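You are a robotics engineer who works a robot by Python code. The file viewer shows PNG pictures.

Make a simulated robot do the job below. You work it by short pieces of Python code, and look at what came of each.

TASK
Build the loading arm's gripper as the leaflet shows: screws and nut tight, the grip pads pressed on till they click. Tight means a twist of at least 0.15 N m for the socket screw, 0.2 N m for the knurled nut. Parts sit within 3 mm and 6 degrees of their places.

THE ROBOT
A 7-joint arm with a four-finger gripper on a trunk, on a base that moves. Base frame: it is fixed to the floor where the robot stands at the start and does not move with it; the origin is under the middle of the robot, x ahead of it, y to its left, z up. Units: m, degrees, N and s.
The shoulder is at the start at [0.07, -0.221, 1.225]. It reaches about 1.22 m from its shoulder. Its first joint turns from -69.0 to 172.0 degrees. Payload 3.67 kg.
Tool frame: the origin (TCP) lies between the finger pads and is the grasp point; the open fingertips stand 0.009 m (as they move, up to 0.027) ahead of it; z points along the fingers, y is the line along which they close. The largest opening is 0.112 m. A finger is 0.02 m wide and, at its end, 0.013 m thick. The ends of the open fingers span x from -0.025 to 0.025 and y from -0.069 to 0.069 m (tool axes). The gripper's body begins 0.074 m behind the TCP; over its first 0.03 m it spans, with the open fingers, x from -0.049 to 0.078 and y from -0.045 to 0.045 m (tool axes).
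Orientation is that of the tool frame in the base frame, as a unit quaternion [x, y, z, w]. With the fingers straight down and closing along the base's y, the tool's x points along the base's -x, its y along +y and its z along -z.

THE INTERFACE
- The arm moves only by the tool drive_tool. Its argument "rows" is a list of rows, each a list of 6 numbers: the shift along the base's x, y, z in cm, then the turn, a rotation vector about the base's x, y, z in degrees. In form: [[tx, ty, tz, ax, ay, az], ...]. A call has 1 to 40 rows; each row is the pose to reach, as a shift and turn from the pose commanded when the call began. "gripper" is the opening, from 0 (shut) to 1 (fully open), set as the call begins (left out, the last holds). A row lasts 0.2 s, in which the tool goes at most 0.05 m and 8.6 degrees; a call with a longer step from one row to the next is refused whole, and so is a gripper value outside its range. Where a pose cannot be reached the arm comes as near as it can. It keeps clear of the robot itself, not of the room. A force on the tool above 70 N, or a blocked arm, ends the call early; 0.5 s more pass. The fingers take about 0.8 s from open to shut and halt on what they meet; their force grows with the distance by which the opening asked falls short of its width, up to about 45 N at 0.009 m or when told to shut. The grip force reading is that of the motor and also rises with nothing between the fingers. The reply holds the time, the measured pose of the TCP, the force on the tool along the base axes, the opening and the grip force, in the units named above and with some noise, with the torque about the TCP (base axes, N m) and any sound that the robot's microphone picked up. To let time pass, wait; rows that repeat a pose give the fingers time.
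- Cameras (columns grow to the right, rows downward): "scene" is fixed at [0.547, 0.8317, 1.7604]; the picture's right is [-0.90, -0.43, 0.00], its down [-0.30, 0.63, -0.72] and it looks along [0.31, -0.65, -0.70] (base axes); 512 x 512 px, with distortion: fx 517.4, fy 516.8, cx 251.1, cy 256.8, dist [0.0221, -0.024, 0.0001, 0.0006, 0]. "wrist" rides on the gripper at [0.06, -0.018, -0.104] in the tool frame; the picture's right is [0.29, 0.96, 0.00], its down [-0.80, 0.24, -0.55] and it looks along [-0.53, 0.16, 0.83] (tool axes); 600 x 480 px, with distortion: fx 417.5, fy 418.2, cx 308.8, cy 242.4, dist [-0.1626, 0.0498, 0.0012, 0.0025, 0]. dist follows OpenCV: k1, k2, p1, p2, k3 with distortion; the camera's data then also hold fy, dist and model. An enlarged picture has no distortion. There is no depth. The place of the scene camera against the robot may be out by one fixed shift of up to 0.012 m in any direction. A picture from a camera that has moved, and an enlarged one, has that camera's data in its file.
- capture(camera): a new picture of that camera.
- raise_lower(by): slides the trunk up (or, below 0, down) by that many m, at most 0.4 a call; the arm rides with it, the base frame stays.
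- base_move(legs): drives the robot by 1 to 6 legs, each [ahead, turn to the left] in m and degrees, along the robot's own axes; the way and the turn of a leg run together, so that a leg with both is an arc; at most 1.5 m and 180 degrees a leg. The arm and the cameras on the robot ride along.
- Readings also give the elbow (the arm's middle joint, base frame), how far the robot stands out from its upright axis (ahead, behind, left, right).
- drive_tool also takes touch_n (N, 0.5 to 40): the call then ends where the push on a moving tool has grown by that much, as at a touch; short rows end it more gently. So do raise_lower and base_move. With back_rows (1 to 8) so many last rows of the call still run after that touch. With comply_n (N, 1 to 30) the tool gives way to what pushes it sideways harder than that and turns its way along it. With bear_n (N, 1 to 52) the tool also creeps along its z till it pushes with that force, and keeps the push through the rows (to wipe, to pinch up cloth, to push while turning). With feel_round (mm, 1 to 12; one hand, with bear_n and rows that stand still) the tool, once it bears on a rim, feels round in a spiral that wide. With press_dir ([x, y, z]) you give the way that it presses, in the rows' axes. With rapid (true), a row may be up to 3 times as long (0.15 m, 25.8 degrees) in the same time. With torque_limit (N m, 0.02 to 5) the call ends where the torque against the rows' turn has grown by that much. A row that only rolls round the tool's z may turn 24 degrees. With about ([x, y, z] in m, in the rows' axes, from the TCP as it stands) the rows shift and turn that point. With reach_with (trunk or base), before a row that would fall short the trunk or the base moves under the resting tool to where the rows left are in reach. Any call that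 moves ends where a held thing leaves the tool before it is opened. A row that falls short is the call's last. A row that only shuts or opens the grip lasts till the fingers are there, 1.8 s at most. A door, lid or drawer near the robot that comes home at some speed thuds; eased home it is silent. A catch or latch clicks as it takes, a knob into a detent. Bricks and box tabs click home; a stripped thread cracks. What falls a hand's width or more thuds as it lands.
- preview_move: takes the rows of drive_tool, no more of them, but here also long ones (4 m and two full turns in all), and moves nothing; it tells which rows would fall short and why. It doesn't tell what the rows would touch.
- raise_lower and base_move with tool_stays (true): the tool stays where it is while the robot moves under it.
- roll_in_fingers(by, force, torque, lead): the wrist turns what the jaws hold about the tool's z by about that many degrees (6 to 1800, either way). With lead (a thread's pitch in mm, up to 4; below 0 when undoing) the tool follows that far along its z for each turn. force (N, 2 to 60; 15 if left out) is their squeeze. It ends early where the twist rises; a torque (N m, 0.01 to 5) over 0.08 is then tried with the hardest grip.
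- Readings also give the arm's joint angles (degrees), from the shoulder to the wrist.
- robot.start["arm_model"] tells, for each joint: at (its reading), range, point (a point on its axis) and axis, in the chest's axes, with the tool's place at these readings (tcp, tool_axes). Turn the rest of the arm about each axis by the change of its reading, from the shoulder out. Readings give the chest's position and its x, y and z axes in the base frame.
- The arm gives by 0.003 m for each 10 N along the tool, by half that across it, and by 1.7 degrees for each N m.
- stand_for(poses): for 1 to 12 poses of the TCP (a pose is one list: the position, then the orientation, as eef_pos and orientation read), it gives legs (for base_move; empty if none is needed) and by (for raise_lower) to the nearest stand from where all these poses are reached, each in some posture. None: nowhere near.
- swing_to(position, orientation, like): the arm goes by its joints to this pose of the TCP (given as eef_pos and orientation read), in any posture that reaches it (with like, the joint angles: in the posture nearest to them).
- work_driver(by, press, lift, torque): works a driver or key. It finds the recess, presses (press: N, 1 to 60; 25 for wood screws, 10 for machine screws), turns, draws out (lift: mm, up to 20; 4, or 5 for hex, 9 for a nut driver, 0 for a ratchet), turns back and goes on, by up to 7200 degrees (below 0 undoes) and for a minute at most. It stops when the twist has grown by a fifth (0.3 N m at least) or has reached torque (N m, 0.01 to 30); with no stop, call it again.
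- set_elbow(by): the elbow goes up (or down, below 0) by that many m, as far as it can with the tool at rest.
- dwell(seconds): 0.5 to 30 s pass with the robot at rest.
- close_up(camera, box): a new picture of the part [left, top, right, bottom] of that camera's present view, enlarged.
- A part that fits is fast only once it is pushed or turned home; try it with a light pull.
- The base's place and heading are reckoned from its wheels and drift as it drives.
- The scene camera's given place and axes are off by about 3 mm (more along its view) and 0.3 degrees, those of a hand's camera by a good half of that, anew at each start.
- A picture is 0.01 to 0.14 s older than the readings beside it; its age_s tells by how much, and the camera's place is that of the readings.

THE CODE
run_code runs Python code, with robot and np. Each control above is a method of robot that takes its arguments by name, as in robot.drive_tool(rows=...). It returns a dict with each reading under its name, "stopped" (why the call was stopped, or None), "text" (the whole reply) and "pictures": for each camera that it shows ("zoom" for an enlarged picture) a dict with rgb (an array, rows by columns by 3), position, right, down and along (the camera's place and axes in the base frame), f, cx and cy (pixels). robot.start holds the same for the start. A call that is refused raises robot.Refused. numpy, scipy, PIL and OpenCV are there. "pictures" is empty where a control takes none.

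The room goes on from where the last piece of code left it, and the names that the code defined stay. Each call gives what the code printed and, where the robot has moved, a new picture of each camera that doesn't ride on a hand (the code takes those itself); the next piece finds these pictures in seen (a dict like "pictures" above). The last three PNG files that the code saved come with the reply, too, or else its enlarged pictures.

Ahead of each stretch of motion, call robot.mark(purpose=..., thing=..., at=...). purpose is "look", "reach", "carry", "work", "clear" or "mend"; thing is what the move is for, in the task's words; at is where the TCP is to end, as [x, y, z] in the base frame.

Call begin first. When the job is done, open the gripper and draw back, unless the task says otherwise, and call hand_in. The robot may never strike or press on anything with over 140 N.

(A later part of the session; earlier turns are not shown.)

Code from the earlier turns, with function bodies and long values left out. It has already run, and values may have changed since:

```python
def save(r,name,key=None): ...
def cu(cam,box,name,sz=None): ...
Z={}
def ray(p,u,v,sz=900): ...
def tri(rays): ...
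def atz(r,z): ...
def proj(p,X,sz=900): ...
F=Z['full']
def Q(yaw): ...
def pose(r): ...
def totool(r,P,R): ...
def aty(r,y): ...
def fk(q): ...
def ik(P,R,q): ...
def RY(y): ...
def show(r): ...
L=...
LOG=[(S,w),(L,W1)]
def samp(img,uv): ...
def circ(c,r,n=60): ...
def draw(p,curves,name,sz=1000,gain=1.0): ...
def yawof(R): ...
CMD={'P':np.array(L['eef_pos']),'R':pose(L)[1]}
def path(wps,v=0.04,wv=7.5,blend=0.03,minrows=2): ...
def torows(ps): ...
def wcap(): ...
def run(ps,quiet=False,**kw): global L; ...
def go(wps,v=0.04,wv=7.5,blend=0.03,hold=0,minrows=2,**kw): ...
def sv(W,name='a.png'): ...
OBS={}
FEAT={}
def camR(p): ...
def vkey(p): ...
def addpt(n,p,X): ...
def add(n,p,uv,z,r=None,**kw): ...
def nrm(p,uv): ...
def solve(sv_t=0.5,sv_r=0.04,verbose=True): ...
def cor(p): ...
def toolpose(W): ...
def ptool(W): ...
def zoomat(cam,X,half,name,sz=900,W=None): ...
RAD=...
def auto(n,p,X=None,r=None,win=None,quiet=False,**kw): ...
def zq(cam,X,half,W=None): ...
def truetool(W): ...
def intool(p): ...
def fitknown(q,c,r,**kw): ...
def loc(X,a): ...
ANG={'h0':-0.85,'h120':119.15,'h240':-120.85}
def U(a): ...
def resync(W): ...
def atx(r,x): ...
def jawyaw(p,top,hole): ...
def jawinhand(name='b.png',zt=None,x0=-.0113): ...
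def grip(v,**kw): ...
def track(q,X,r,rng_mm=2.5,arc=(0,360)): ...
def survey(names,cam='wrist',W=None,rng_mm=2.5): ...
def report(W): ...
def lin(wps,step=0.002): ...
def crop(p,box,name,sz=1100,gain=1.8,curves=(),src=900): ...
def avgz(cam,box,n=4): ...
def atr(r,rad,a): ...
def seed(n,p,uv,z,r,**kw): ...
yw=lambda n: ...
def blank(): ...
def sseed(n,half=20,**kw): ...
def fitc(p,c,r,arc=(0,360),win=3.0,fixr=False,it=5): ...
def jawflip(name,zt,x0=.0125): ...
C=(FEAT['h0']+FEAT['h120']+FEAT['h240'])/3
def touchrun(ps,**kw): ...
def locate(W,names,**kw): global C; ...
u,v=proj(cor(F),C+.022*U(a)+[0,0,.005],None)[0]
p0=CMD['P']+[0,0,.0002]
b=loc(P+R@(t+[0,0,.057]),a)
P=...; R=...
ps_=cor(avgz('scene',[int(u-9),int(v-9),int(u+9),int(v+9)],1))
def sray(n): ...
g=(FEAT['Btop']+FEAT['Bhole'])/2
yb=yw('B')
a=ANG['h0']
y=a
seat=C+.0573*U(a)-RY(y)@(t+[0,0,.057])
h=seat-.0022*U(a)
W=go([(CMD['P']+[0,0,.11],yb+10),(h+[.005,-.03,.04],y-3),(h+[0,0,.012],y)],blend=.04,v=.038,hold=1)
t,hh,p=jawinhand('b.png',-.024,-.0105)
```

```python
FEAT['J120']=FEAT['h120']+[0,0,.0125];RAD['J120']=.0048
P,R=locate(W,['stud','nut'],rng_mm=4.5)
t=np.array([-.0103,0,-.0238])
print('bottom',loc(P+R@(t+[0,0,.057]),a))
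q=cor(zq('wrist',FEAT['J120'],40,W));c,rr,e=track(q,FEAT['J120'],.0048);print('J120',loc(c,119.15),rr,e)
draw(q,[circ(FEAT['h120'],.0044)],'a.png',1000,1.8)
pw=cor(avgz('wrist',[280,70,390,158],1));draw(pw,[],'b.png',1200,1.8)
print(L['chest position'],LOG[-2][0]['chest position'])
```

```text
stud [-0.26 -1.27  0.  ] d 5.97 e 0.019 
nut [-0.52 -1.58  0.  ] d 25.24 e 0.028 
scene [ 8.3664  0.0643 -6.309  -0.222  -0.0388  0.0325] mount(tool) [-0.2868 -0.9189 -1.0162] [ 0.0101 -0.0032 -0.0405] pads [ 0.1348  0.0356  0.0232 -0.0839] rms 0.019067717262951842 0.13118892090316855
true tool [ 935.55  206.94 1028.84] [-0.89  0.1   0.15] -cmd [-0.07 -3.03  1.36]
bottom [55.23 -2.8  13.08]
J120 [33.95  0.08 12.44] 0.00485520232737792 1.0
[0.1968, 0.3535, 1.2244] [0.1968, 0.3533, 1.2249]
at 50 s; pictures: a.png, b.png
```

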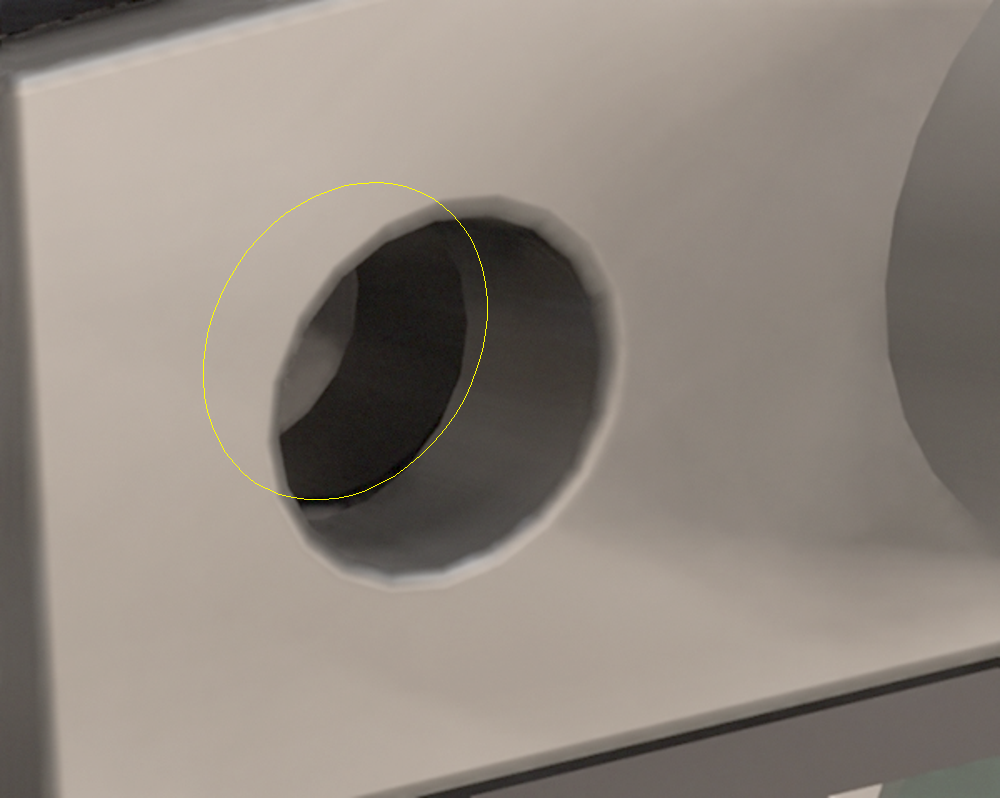

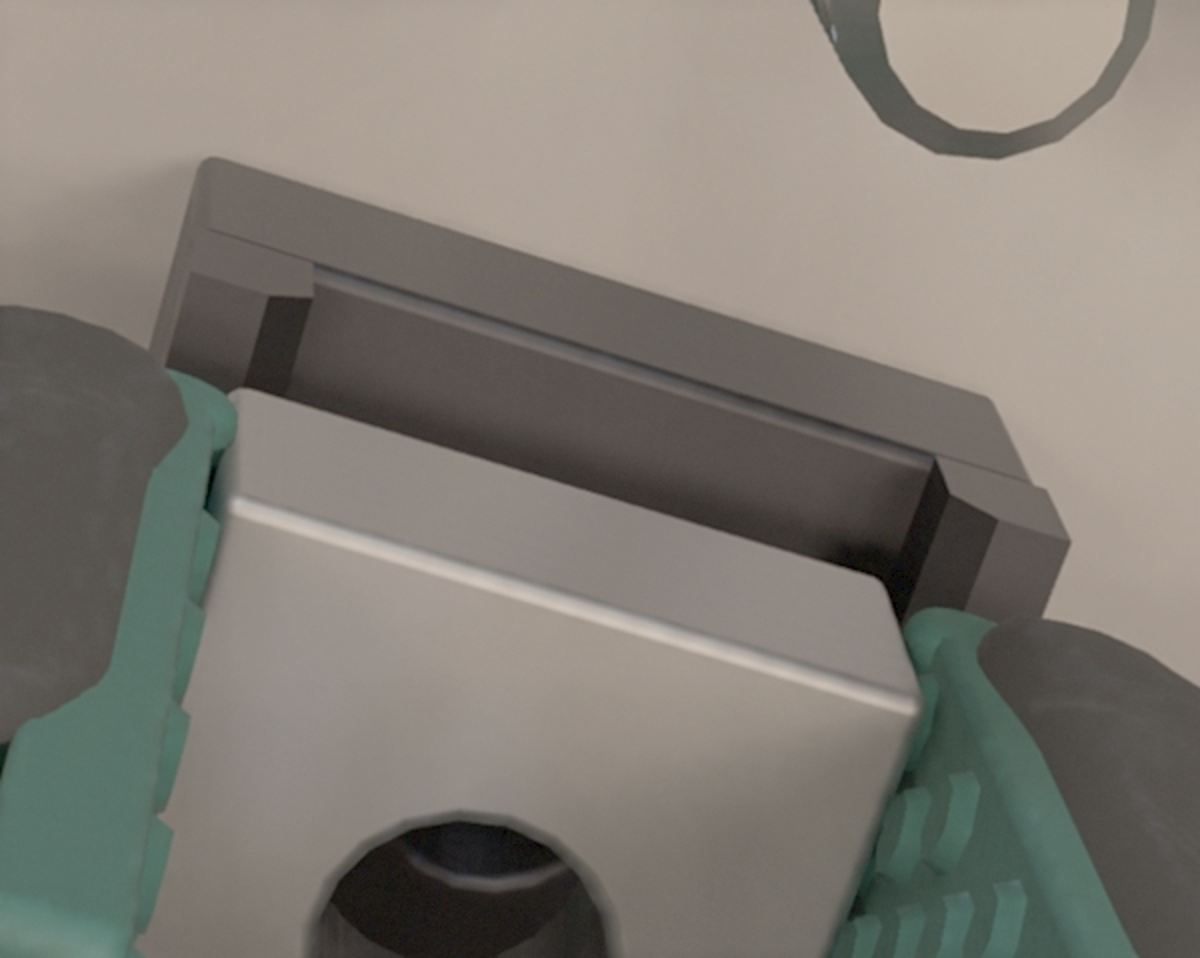

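```python
p0=CMD['P']+.001*U(a+90)
W=run([(p0+[0,0,-d],CMD['R']) for d in(.0015,.003,.004)])
P,R=locate(W,['stud','nut'],rng_mm=3.5);b=loc(P+R@(t+[0,0,.057]),a);print('bottom',b);blank()
```

```text
t 50.6 stop None pos [0.9339, 0.2094, 1.0255] rot [-0.92  0.23  0.23] F [0.0, 0.7, -1.1] M [-0.01, 0.02, -0.02] open 0.0219 gf 44.8 q [142.7, -5.2, -24.5, 115.3, 32.9, -36.0, -23.7]
   > joints allow a turn about the tool's z of: [60.0, -230.0]
   cmd [0.9356 0.211  1.0235] meas-cmd [-1.7367 -1.5797  2.0197] cam in cmd tool [  61.3499  -19.792  -106.4197]
stud [-0.28 -0.01  0.  ] d 6.04 e 0.018 
nut [0.01 1.06 0.  ] d 25.45 e 0.031 
scene [ 8.1453 -0.3378 -6.54   -0.2202 -0.0565  0.0568] mount(tool) [-0.2705 -0.8481 -0.9936] [ 0.005  -0.0299 -0.0488] pads [ 0.1236  0.0346  0.0078 -0.0828] rms 0.01909826896436531 0.13213081106914062
true tool [ 934.61  209.58 1025.2 ] [-0.88  0.02  0.12] -cmd [-1.03 -1.4   1.72]
bottom [54.32 -0.17  9.33]
at 51 s; pictures: scene, z.png
```

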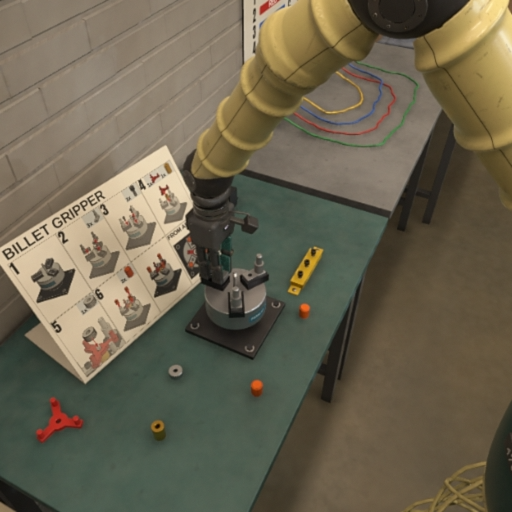

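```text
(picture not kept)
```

```python
p0=CMD['P']-.0003*U(a+90);OFF=np.array([0,0,.001])
W=touchrun([(p0+[0,0,-d],CMD['R']) for d in(.002,.004,.0055,.007,.008,.009,.010,.011,.012)],touch_n=3.5)
P,R=locate(W,['stud','nut'],rng_mm=3.5);b=loc(P+R@(t+[0,0,.057]),a);print('bottom',b)
if b[2]<3.2:
    p0=CMD['P']+[0,0,.0002];dd=(58.1-b[0])/1000
    W=run([(p0+o*dd*U(a),CMD['R']) for o in(.4,.75,1)])
    P,R=locate(W,['stud','nut'],rng_mm=3.5);b=loc(P+R@(t+[0,0,.057]),a);print('bottom',b)
    if b[0]>56.8:
        robot.mark(purpose='clear',thing='third gripper finger (jaw with post)',at=list(CMD['P']+[0,0,.07]))
        W=grip(0.3)
pw=cor(avgz('wrist',[230,60,430,220],1));draw(pw,[],'b.png',1200,1.5)
Z['s9']=zoomat('scene',C+.02*U(a)+[0,0,.02],40,'c.png');
Z['scr']=cu('scene',[286,240,330,284],'a.png',1100)
```

```text
t 52.5 stop stopped in row 7: the force on the tool changed by as much as was asked; the commanded pose now lies on the row's line, as far along as the tool got pos [0.934, 0.2106, 1.0176] rot [-0.92  0.11  0.23] F [-0.1, 0.2, 0.3] M [0.02, 0.0, 0.01] open 0.0219 gf 44.4 q [142.1, -4.7, -24.1, 115.4, 33.1, -35.1, -23.8]
   > joints allow a turn about the tool's z of: [60.0, -230.0]
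   > stopped in row 7: the force on the tool changed by as much as was asked; the commanded pose now lies on the row's line, as far along as the tool got
   cmd [0.9356 0.2107 1.0115] meas-cmd [-1.6323 -0.0797  6.1197] cam in cmd tool [  60.9633  -18.5861 -109.8197]
   cmd now [0.9356 0.2107 1.0165]
stud [0.18 0.38 0.  ] d 5.99 e 0.02 
nut [ 0.13 -0.06  0.  ] d 26.04 e 0.07 
scene [ 8.198  -0.0647 -6.4202 -0.2188 -0.0496  0.047 ] mount(tool) [-0.288  -0.8797 -0.9942] [ 0.0086 -0.0175 -0.0476] pads [ 0.1233  0.0346  0.0131 -0.0823] rms 0.018910347499737284 0.13148789498880828
true tool [ 934.41  209.92 1017.59] [-0.91  0.03  0.16] -cmd [-1.22 -0.76  1.14]
bottom [54.09  0.14  1.79]
t 53.4 stop None pos [0.9372, 0.21, 1.0168] rot [-1.03  0.23  0.35] F [-0.9, 2.2, 0.1] M [0.06, 0.02, -0.01] open 0.0219 gf 45.4 q [142.0, -4.6, -24.3, 115.0, 33.0, -35.4, -23.7]
   > joints allow a turn about the tool's z of: [70.0, -230.0]
   cmd [0.9396 0.2106 1.0167] meas-cmd [-2.4418 -0.6202  0.1479] cam in cmd tool [  63.3675  -18.9623 -105.3479]
stud [-0.49  0.81  0.  ] d 6.04 e 0.02 
nut [-0.21  1.18  0.  ] d 25.37 e 0.031 
scene [ 8.1309 -0.0095 -6.5251 -0.2153 -0.0522  0.0493] mount(tool) [-0.33   -0.8702 -0.9483] [ 0.0129 -0.0177 -0.0533] pads [ 0.0994  0.0321 -0.0029 -0.0779] rms 0.018941286562332817 0.13098082306841138
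true tool [ 936.64  209.27 1017.67] [-0.95  0.08  0.17] -cmd [-3.   -1.35  1.02]
bottom [56.32 -0.53  1.88]
at 53 s; pictures: scene, b.png, c.png, a.png
```

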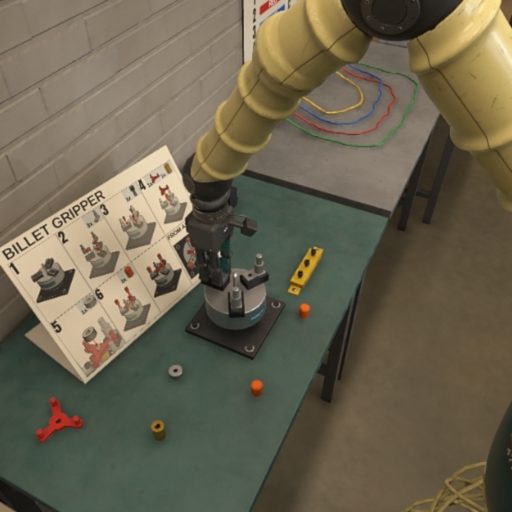

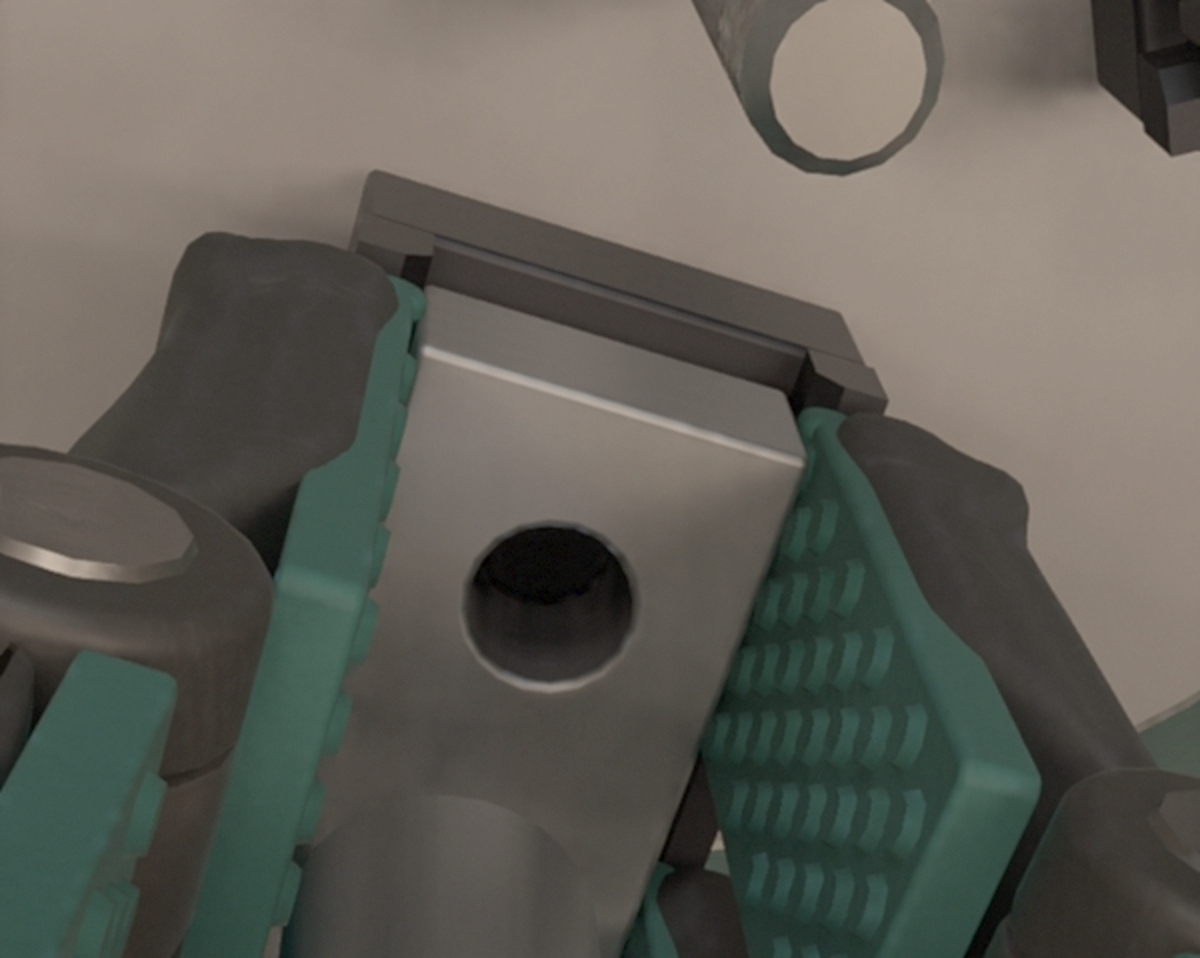

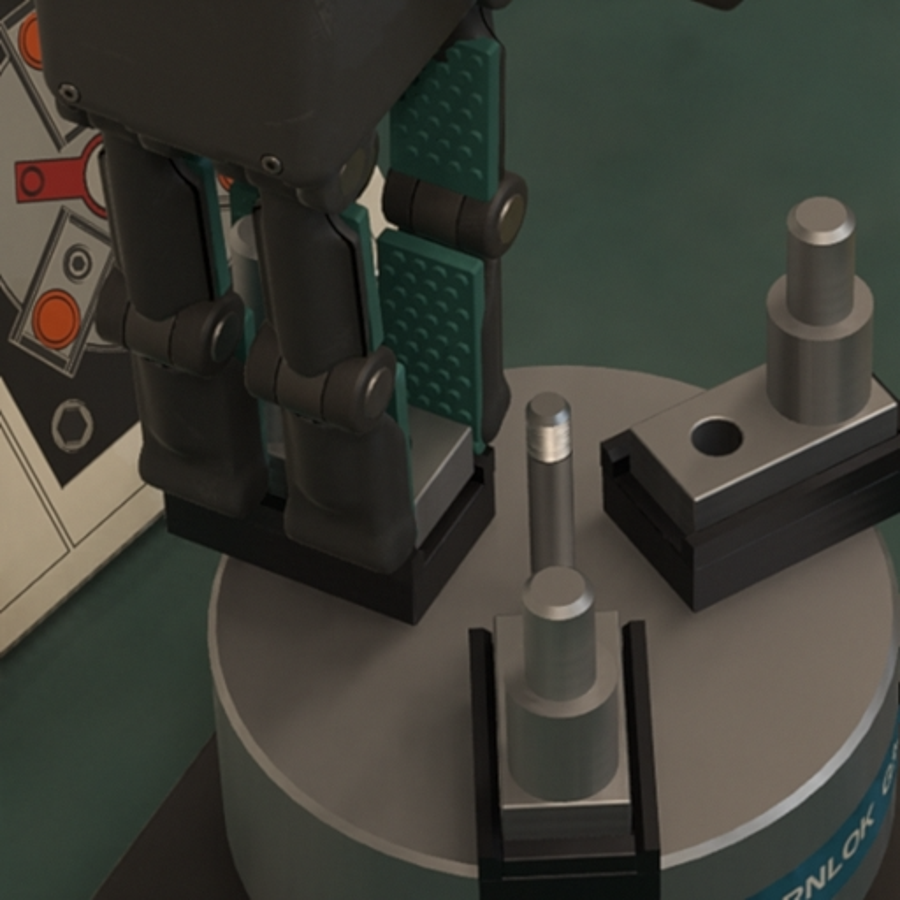

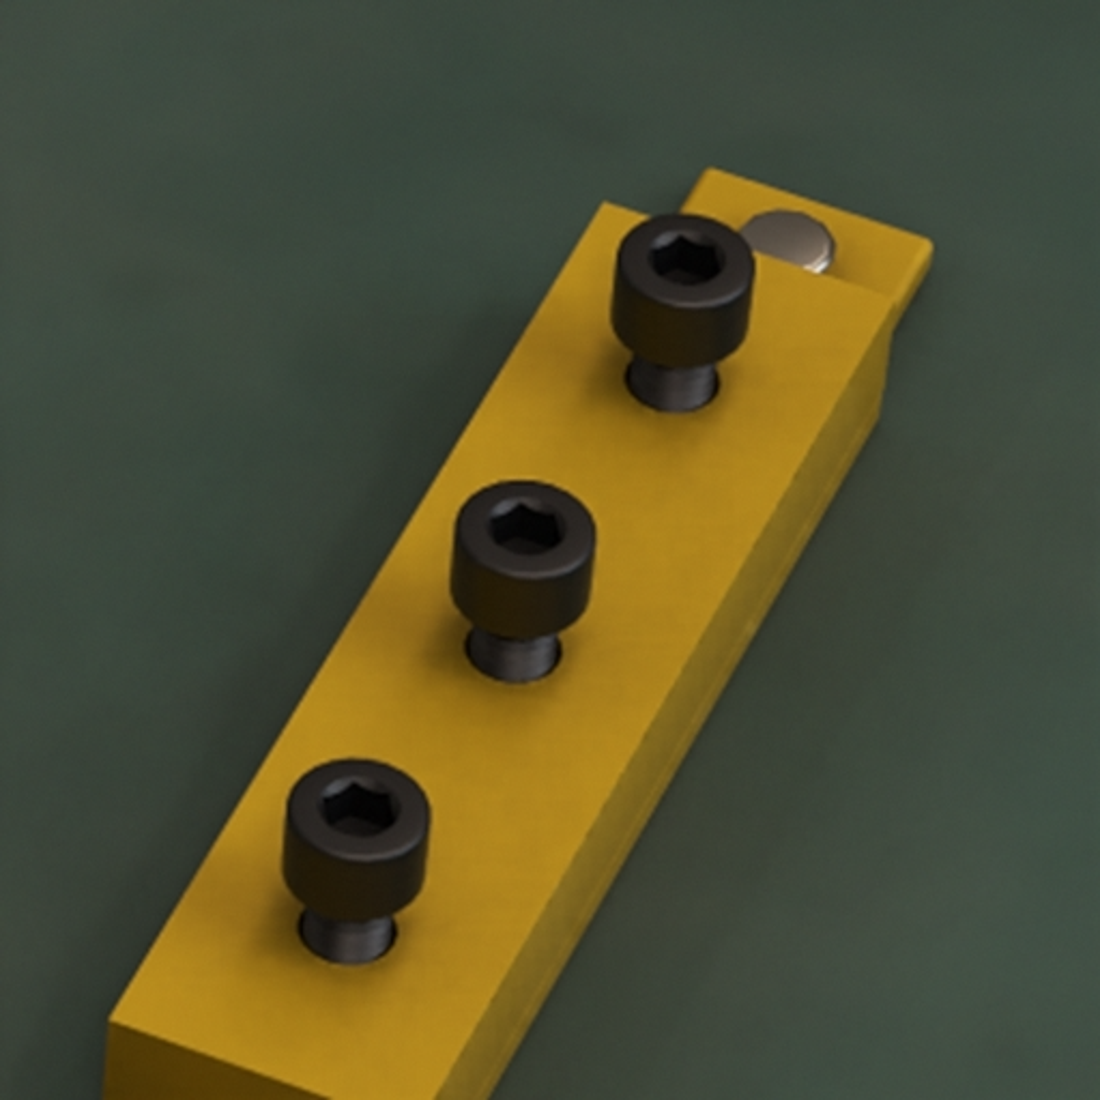

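```python
p0=CMD['P']+.0003*U(a+90)
W=run([(p0+o*U(a),CMD['R']) for o in(.0007,.001)])
P,R=locate(W,['stud','nut'],rng_mm=3.5);b=loc(P+R@(t+[0,0,.057]),a);print('bottom',b)
if b[0]>56.8:
    robot.mark(purpose='clear',thing='third gripper finger (jaw with post)',at=list(CMD['P']+[0,0,.07]))
    W=grip(0.3)
pw=cor(avgz('wrist',[230,60,430,220],1));draw(pw,[],'b.png',1200,1.5)
def vert(q,uv,X):
    o,d=ray(q,*uv);k=np.dot(X[:2]-o[:2],d[:2])/np.dot(d[:2],d[:2]);return o+k*d
q=cor(cu('scene',[282,262,318,298],'a.png',1100));Z['scr2']=q
```

```text
t 53.8 stop None pos [0.9375, 0.2095, 1.0176] rot [-1.03  0.23  0.12] F [-2.0, -1.2, 0.6] M [0.01, 0.02, 0.0] open 0.0219 gf 44.7 q [141.8, -4.7, -24.3, 114.8, 32.9, -35.5, -23.5]
   > joints allow a turn about the tool's z of: [70.0, -230.0]
   cmd [0.9406 0.2109 1.0167] meas-cmd [-3.1462 -1.4053  0.9479] cam in cmd tool [  62.5543  -20.1355 -105.8479]
stud [-0.11 -0.49  0.  ] d 6.06 e 0.02 
nut [0.17 0.24 0.  ] d 25.42 e 0.028 
scene [ 8.0837 -0.2549 -6.6521 -0.2146 -0.0582  0.0613] mount(tool) [-0.3178 -0.8326 -0.9592] [ 0.0143 -0.0314 -0.0554] pads [ 0.1021  0.0322 -0.0033 -0.0785] rms 0.019028114518795745 0.13166911318135582
true tool [ 938.01  209.24 1017.78] [-1.03  0.17  0.02] -cmd [-2.63 -1.67  1.13]
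bottom [57.66 -0.6   1.89]
t 54.5 stop None pos [0.9402, 0.2098, 1.0175] rot [-0.92  0.23  0.23] F [-0.4, -0.6, -0.2] M [0.01, 0.0, 0.0] open 0.0336 gf 0.1 q [141.7, -4.7, -24.3, 114.6, 32.9, -35.6, -23.5]
   > mean force: [-0.51, -0.05, 0.33]
   > joints allow a turn about the tool's z of: [70.0, -230.0]
   cmd [0.9406 0.2109 1.0167] meas-cmd [-0.4462 -1.1053  0.8479] cam in cmd tool [  60.8694  -19.1104 -104.3479]
at 55 s; pictures: scene, b.png, a.png
```

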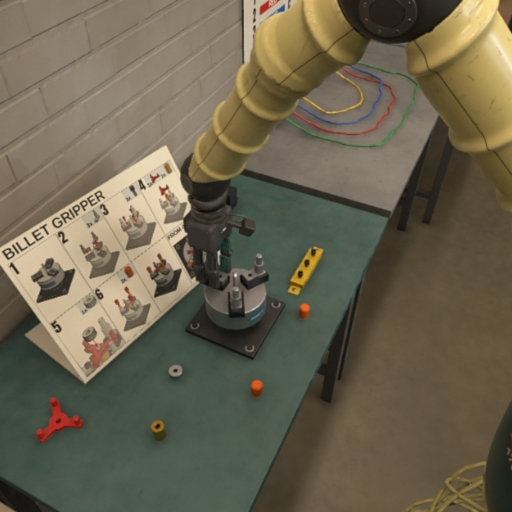

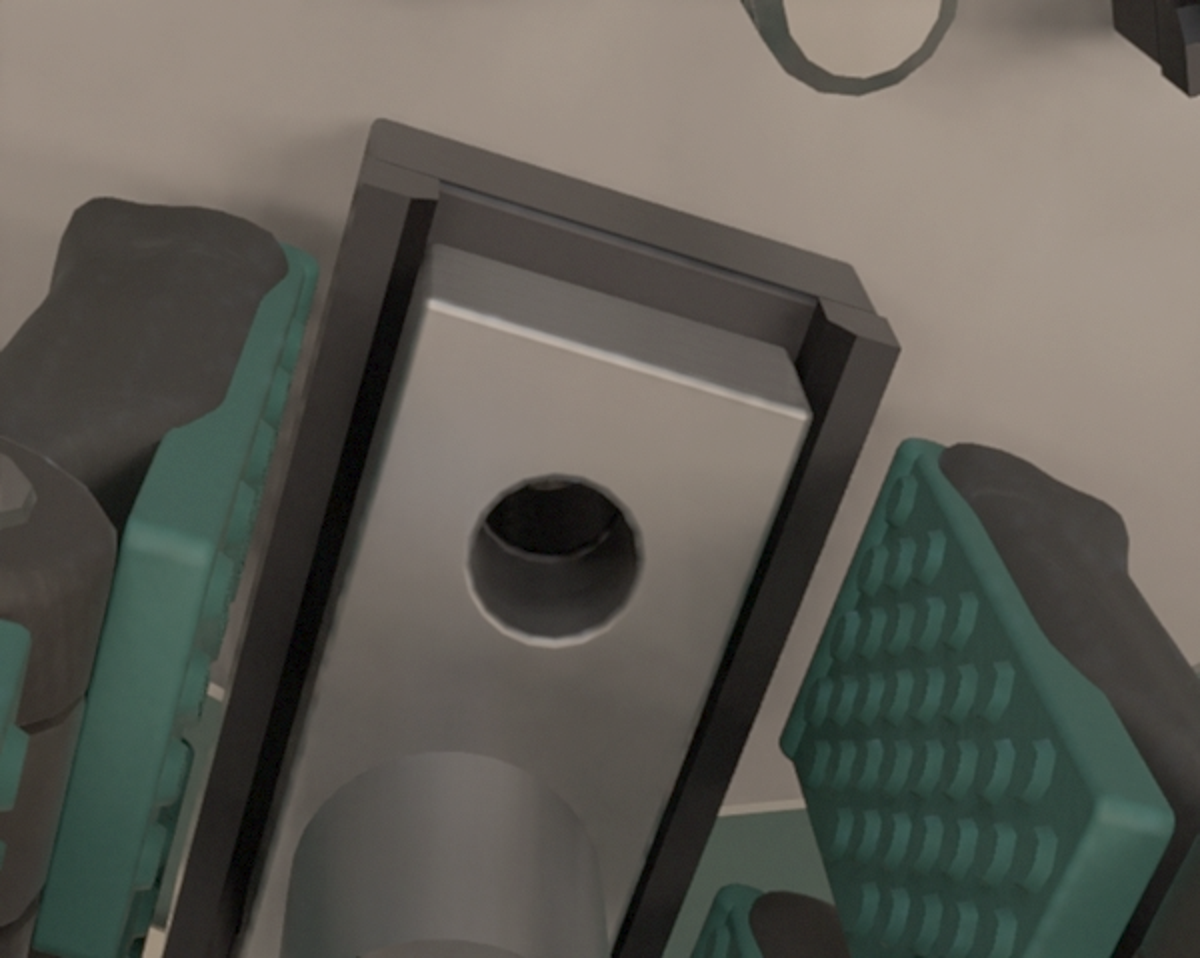

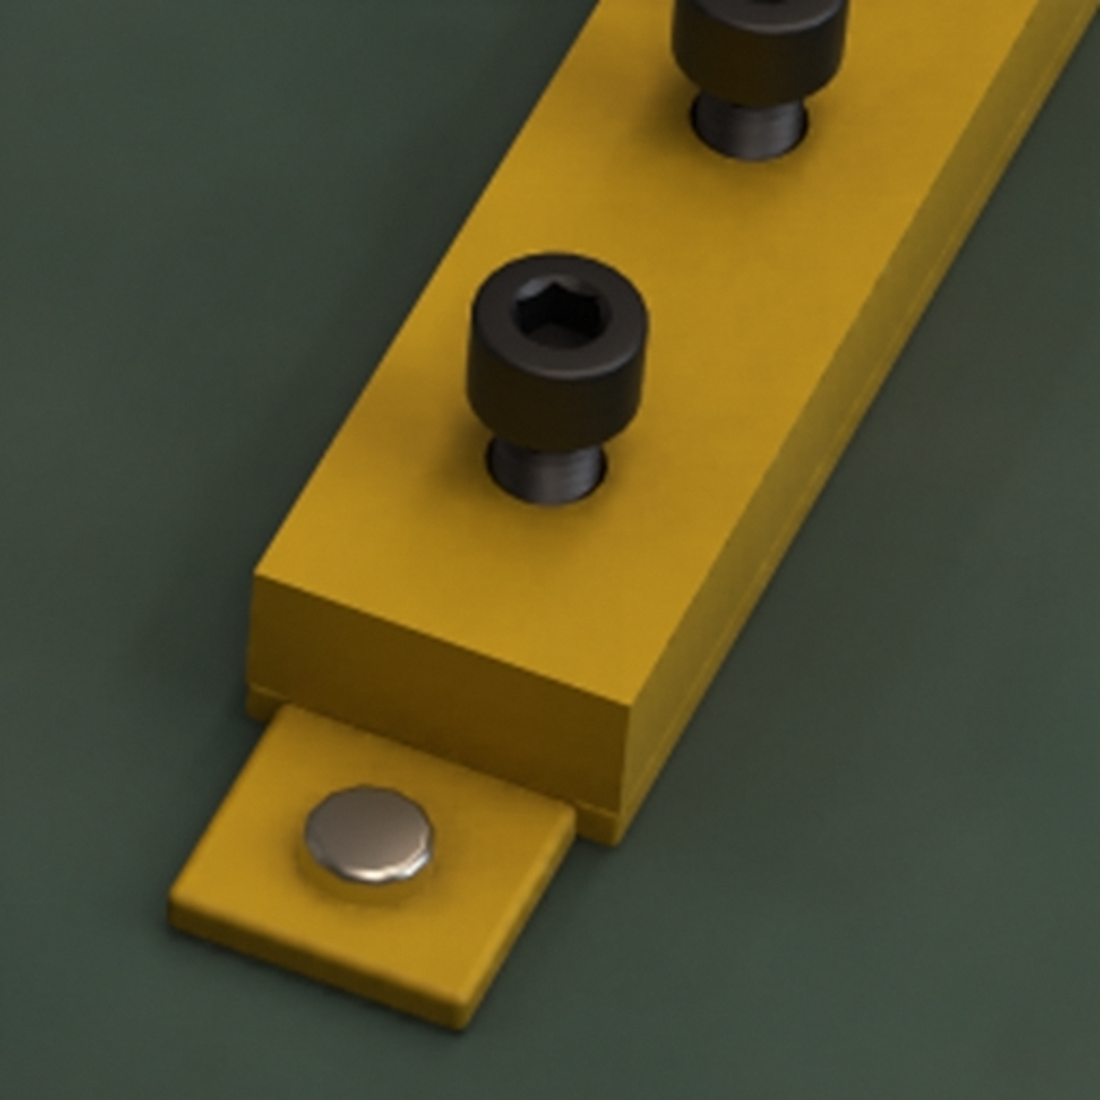

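```python
T=FEAT['C2hole'][2]-.0123;print('T',T,'C',C,'stud',FEAT['stud'])
q=Z['scr2']
b0=atz(ray(q,616,848,1100),T);print(b0,vert(q,(620,816,1100),b0)-b0,vert(q,(629,705,1100),b0)-b0)
zh=vert(q,(629,705,1100),b0)[2]
h1=atz(ray(q,547,464,1100),zh);print('hole',h1,fitc(q,h1,.0044,arc=(20,200)))
top=vert(q,(561,314,1100),h1);print('top',top,top[2]-zh)
print(fitc(q,top,.0064),'head bottom',vert(q,(554,389,1100),h1)[2]-zh)
qq=cor(Z['scr'])
for n,uv in(('s1',(359,809)),('s2',(526,528)),('s3',(685,260))):
    seed(n,Z['scr'],(*uv,1100),top[2],.0064,win=2)
# finger outline from the earlier end-on scene picture (opening 22)
q=cor(Z['s7']);a_=119.15
for uv in[(397,575),(324,560),(327,520),(305,470),(298,440),(271,397),(313,410),(588,396),(262,300),(248,215)]:print(uv,loc(atr(ray(q,*uv),.071,a_),a_)-[0,0,34.9])
```

```text
T 0.8776897611011231 C [0.8906 0.2105 0.9827] stud [0.8906 0.2104 1.0239]
[0.7937 0.0701 0.8777] [-0.0001 -0.      0.0035] [0.0001 0.     0.0157]
hole [0.8084 0.05   0.8934] (array([0.8085, 0.0498, 0.8934]), np.float64(0.004556529051312077), 0.0348636668961709)
top [0.8084 0.05   0.9095] 0.016151144579246823
(array([0.8084, 0.0502, 0.9095]), np.float64(0.006472063482594321), 0.10811923925958901) head bottom 0.008114261492161545
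s1 [0.8083 0.0503 0.9095] 12.99 0.114
s2 [0.8078 0.01   0.9095] 12.95 0.116
s3 [ 0.8072 -0.0303  0.9095] 12.98 0.122
(397, 575) [ 71.   -10.62 -26.71]
(324, 560) [ 71.   -23.72 -21.5 ]
(327, 520) [ 71.   -22.76 -10.39]
(305, 470) [ 71.   -26.15   3.58]
(298, 440) [ 71.   -27.06  11.76]
(271, 397) [ 71.   -31.31  23.51]
(313, 410) [ 71.   -24.09  19.56]
(588, 396) [71.   24.45 19.88]
(262, 300) [ 71.   -31.73  48.67]
(248, 215) [ 71.   -33.12  70.04]
at 55 s; pictures: none, as the robot has not moved
```

```python
y=35
def gpose(X,xt,y,z):
    g=np.array(X)-RY(y)@np.array([xt,0,0]);g[2]=z;return g
g=gpose(FEAT['s1'],.015,y,.9268)
robot.mark(purpose='reach',thing='first socket screw',at=list(g))
W=go([(CMD['P']+[0,0,.075],2),(g+[.01,.02,.145],y-4),(g+[0,0,.022],y)],blend=.035,gripper=.28,hold=1);ptool(W);sv(W)
P,R=truetool(W)
p=cu('wrist',[230,60,430,220],'b.png',1200);q=intool(p);print(track(q,R.T@(FEAT['s1']-P),.0064,4),R.T@(FEAT['s1']-P))
```

```text
t 57.3 stop None pos [0.8206, 0.0573, 0.949] rot [34.69  0.07  0.22] F [-0.6, 0.4, -1.0] M [-0.03, 0.0, 0.04] open 0.0305 gf 0.1 q [147.6, 16.6, -29.3, 128.9, 11.5, -15.7, -58.7]
   > joints allow a turn about the tool's z of: [290.0, -190.0]
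   cmd [0.8206 0.0589 0.9488] meas-cmd [-0.0332 -1.5759  0.2   ] cam in cmd tool [  60.5574  -19.8274 -105.    ]
   tool by cam [821.5  57.  949.9] [34.74 -0.04  0.07] -cmd [ 0.9 -1.9  1.1]
(array([0.0125, 0.0027, 0.0403]), np.float64(0.006568284594684585), 0.037708824801694664) [0.0147 0.0019 0.0403]
at 57 s; pictures: scene, a.png, b.png
```

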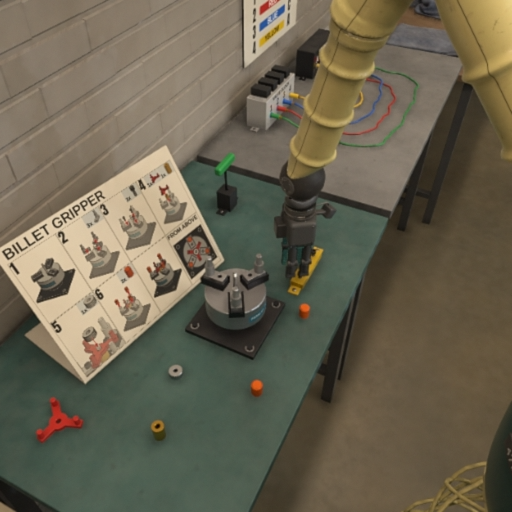

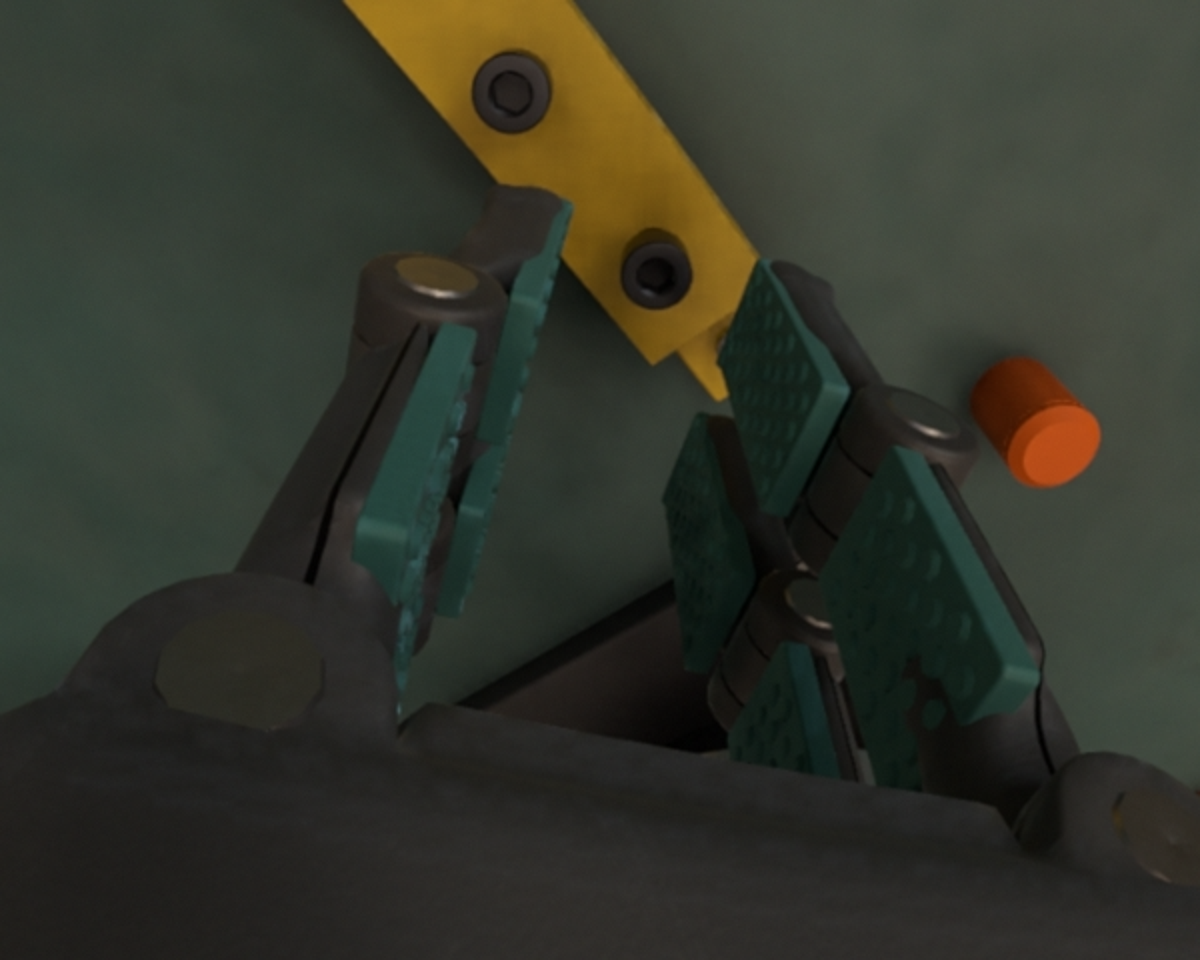

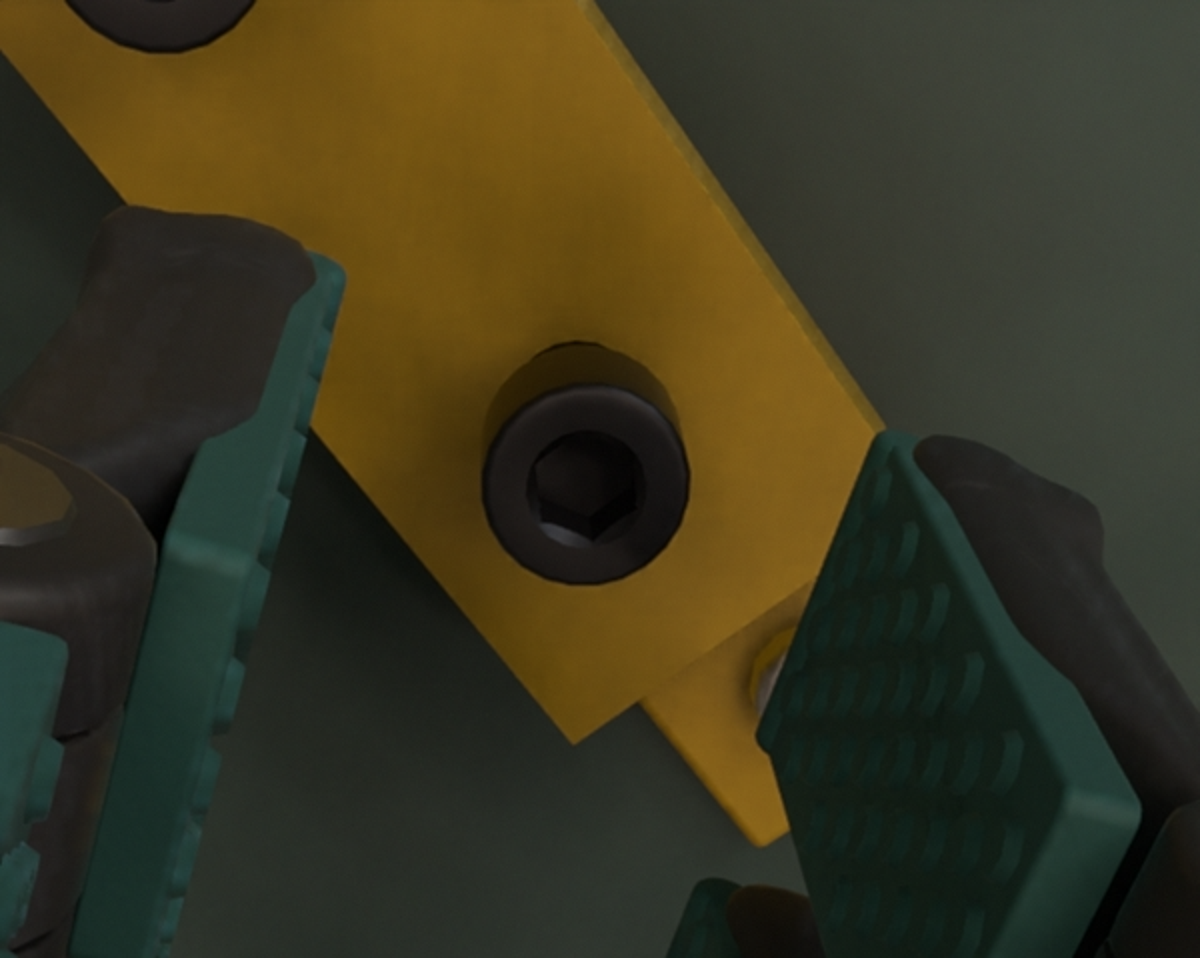

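```python
for n in('s1','s2','s3'):RAD[n]=.0065
def survey(names,cam='wrist',W=None,rng_mm=2.5):
    if cam=='wrist': W=W or wcap()
    for n in names:
        X=FEAT[n];r=RAD[n]
        if cam=='wrist':
            u,v=proj(cor(W),X,None)[0]
            if not(5<u<595 and 5<v<400): print(n,'out of view');continue
            half=max(50,2.6*r*417/np.linalg.norm(X-W['position']))
        else: half=25
        p=zq(cam,X,half,W);q=cor(p);c,rr,e=track(q,X,r,rng_mm)
        good=e<0.11 and abs(rr-r)<0.0003
        print('  ',n,((c-X)*1000).round(2)[:2],'d',round(rr*2000,2),'e',round(e,3),'' if good else 'REJECTED')
        if good:
            cc=np.array([q['right'],q['down'],q['along']])@(c-q['position']); OBS[(vkey(p),n)]=cc[:2]/cc[2]
P,R=locate(W,['s1','s2','pad2'],rng_mm=4);print(FEAT['s1'],FEAT['s2'])
g=gpose(FEAT['s1'],.015,y,FEAT['s1'][2]+.0168)
W=go([(g,y)],v=.012,hold=1);ptool(W)
def head(x0,name='b.png',z=.017,rng=4):
    p=robot.close_up(camera='wrist',box=[230,80,430,240] if x0>0 else [200,130,400,290])['pictures']['zoom'];q=intool(p)
    c,r,e=track(q,np.array([x0,0,z]),.0065,rng);c2=q['position']+(c-q['position'])*.0065/r
    print('head',(c*1000).round(2),round(r*2000,2),round(e,2),'by size',(c2*1000).round(2));draw(q,[circ(c,r)],name,1200,1.4);return c,q
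c,q=head(.015)
```

```text
s1 [1.35 1.91] d 13.18 e 0.03 
   s2 [1.36 1.88] d 13.18 e 0.024 
   pad2 [1.4  1.96] d 16.24 e 1.0 REJECTED
scene [ 8.017  -0.7819 -7.2021 -0.2037 -0.0765  0.0546] mount(tool) [-0.305  -0.8422 -0.9811] [ 0.0134 -0.0284 -0.0658] pads [ 0.1122  0.0312  0.0089 -0.08  ] rms 0.018821696849525293 0.13275297669745473
true tool [820.26  56.87 949.68] [34.74 -0.01  0.07] -cmd [-0.37 -2.01  0.88]
[0.8081 0.0515 0.911 ] [0.8075 0.0116 0.9114]
t 58.2 stop None pos [0.8193, 0.059, 0.9279] rot [34.69  0.18  0.18] F [0.3, -0.5, 0.7] M [0.01, 0.0, 0.0] open 0.0305 gf 0.1 q [145.4, 17.9, -28.2, 128.8, 11.5, -13.3, -58.5]
   > joints allow a turn about the tool's z of: [290.0, -190.0]
   cmd [0.8204 0.0601 0.9278] meas-cmd [-1.1049 -1.1053  0.0667] cam in cmd tool [  61.5584  -17.8195 -104.4667]
   tool by cam [819.   59.4 928.3] [34.63  0.18  0.14] -cmd [-1.4 -0.7  0.5]
head [12.98 -0.19 17.  ] 12.99 0.04 by size [12.94 -0.18 17.1 ]
at 58 s; pictures: scene, b.png
```

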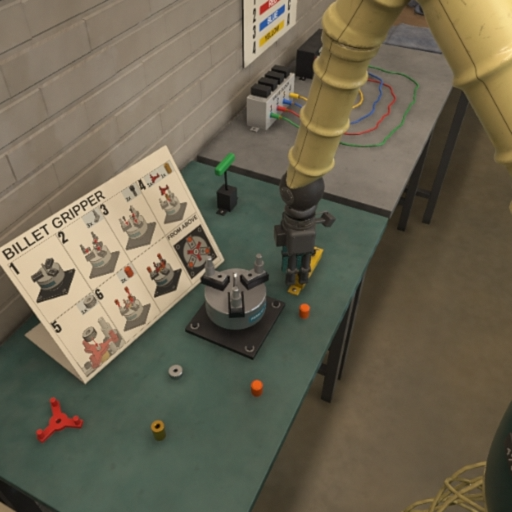

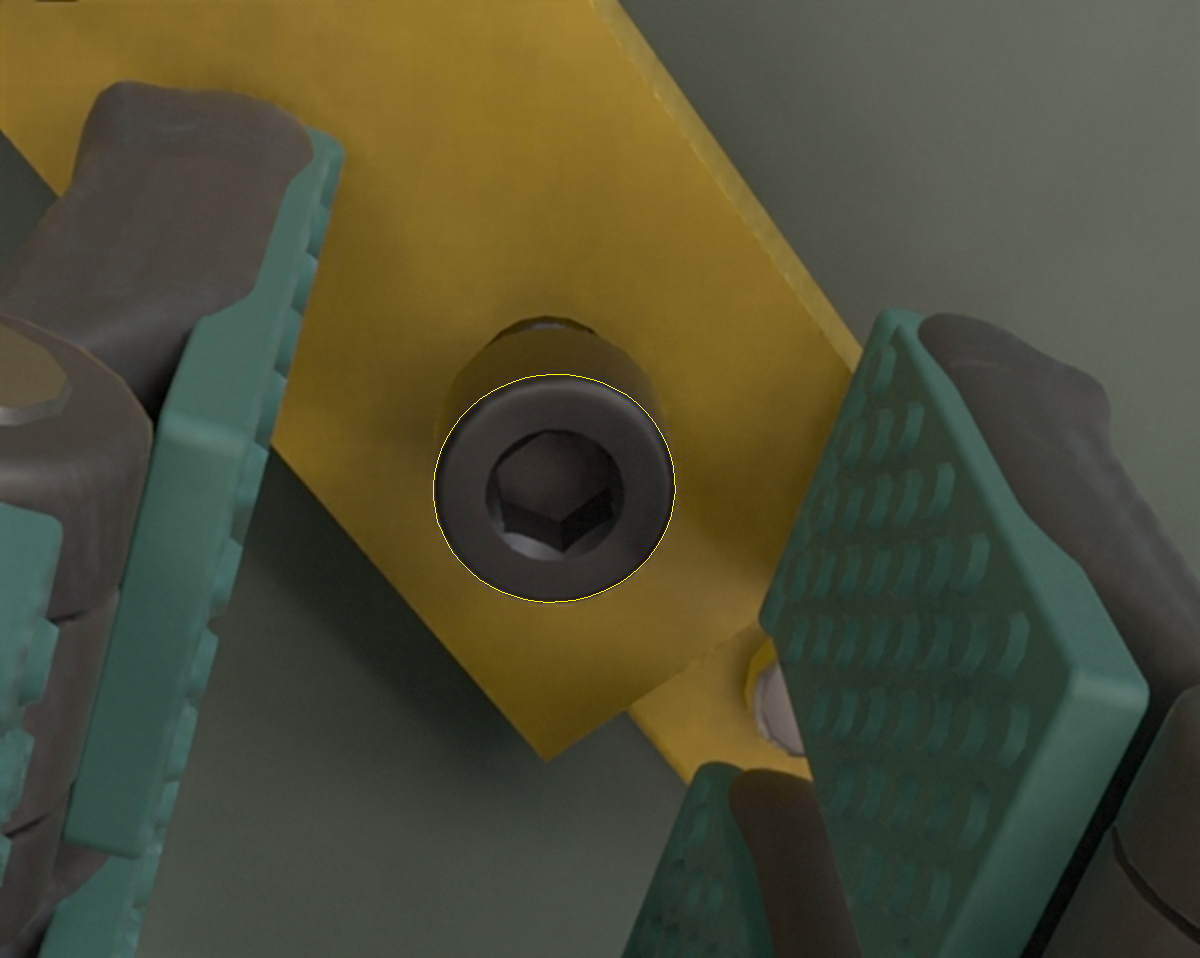

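```python
pp=CMD['P']+CMD['R']@[-.0022,0,.0003]
W=run([(pp,CMD['R'])]*2,quiet=True);c,q=head(.015,'a.png')
if abs(c[1])<.0012:
    W=grip(0);c,q=head(.015,'a.png')
    a=ANG['h240'];y=a+180
    robot.mark(purpose='carry',thing='first socket screw',at=list(gpose(FEAT['h240'],c[0],y,C[2]+.045)))
    W=go([(CMD['P']+[0,0,.025],None)],v=.012);c,q=head(.015,'b.png')
    zoomat('scene',CMD['P']+CMD['R']@[.015,0,.03],20,'c.png')
```

```text
head [15.65  0.09 17.  ] 13.04 0.04 by size [15.79  0.03 16.6 ]
t 59.5 stop None pos [0.8224, 0.0609, 0.9281] rot [34.69  0.18  0.18] F [0.1, -0.6, 0.3] M [0.06, 0.03, 0.0] open 0.0132 gf 45.2 q [145.3, 17.8, -27.9, 128.5, 11.6, -13.5, -58.3]
   > mean force: [-0.1, 0.13, 0.49]
   > joints allow a turn about the tool's z of: [290.0, -190.0]
   cmd [0.8222 0.0614 0.9275] meas-cmd [ 0.193  -0.4672  0.5667] cam in cmd tool [  60.9649  -18.1885 -106.2667]
head [15.89 -0.11 17.  ] 12.79 1.0 by size [15.16  0.2  19.04]
t 60.6 stop None pos [0.8223, 0.0607, 0.9553] rot [34.69  0.07  0.22] F [0.3, 0.3, -0.3] M [0.02, -0.05, 0.02] open 0.0132 gf 44.7 q [148.0, 16.1, -29.1, 128.9, 11.2, -16.2, -58.0]
   > joints allow a turn about the tool's z of: [280.0, -190.0]
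   cmd [0.8222 0.0614 0.9525] meas-cmd [ 0.093  -0.6672  2.7667] cam in cmd tool [  60.7437  -18.2213 -105.2667]
head [15.89 -0.09 17.  ] 12.78 1.0 by size [15.12  0.24 19.15]
at 61 s; pictures: scene, a.png, b.png, c.png
```

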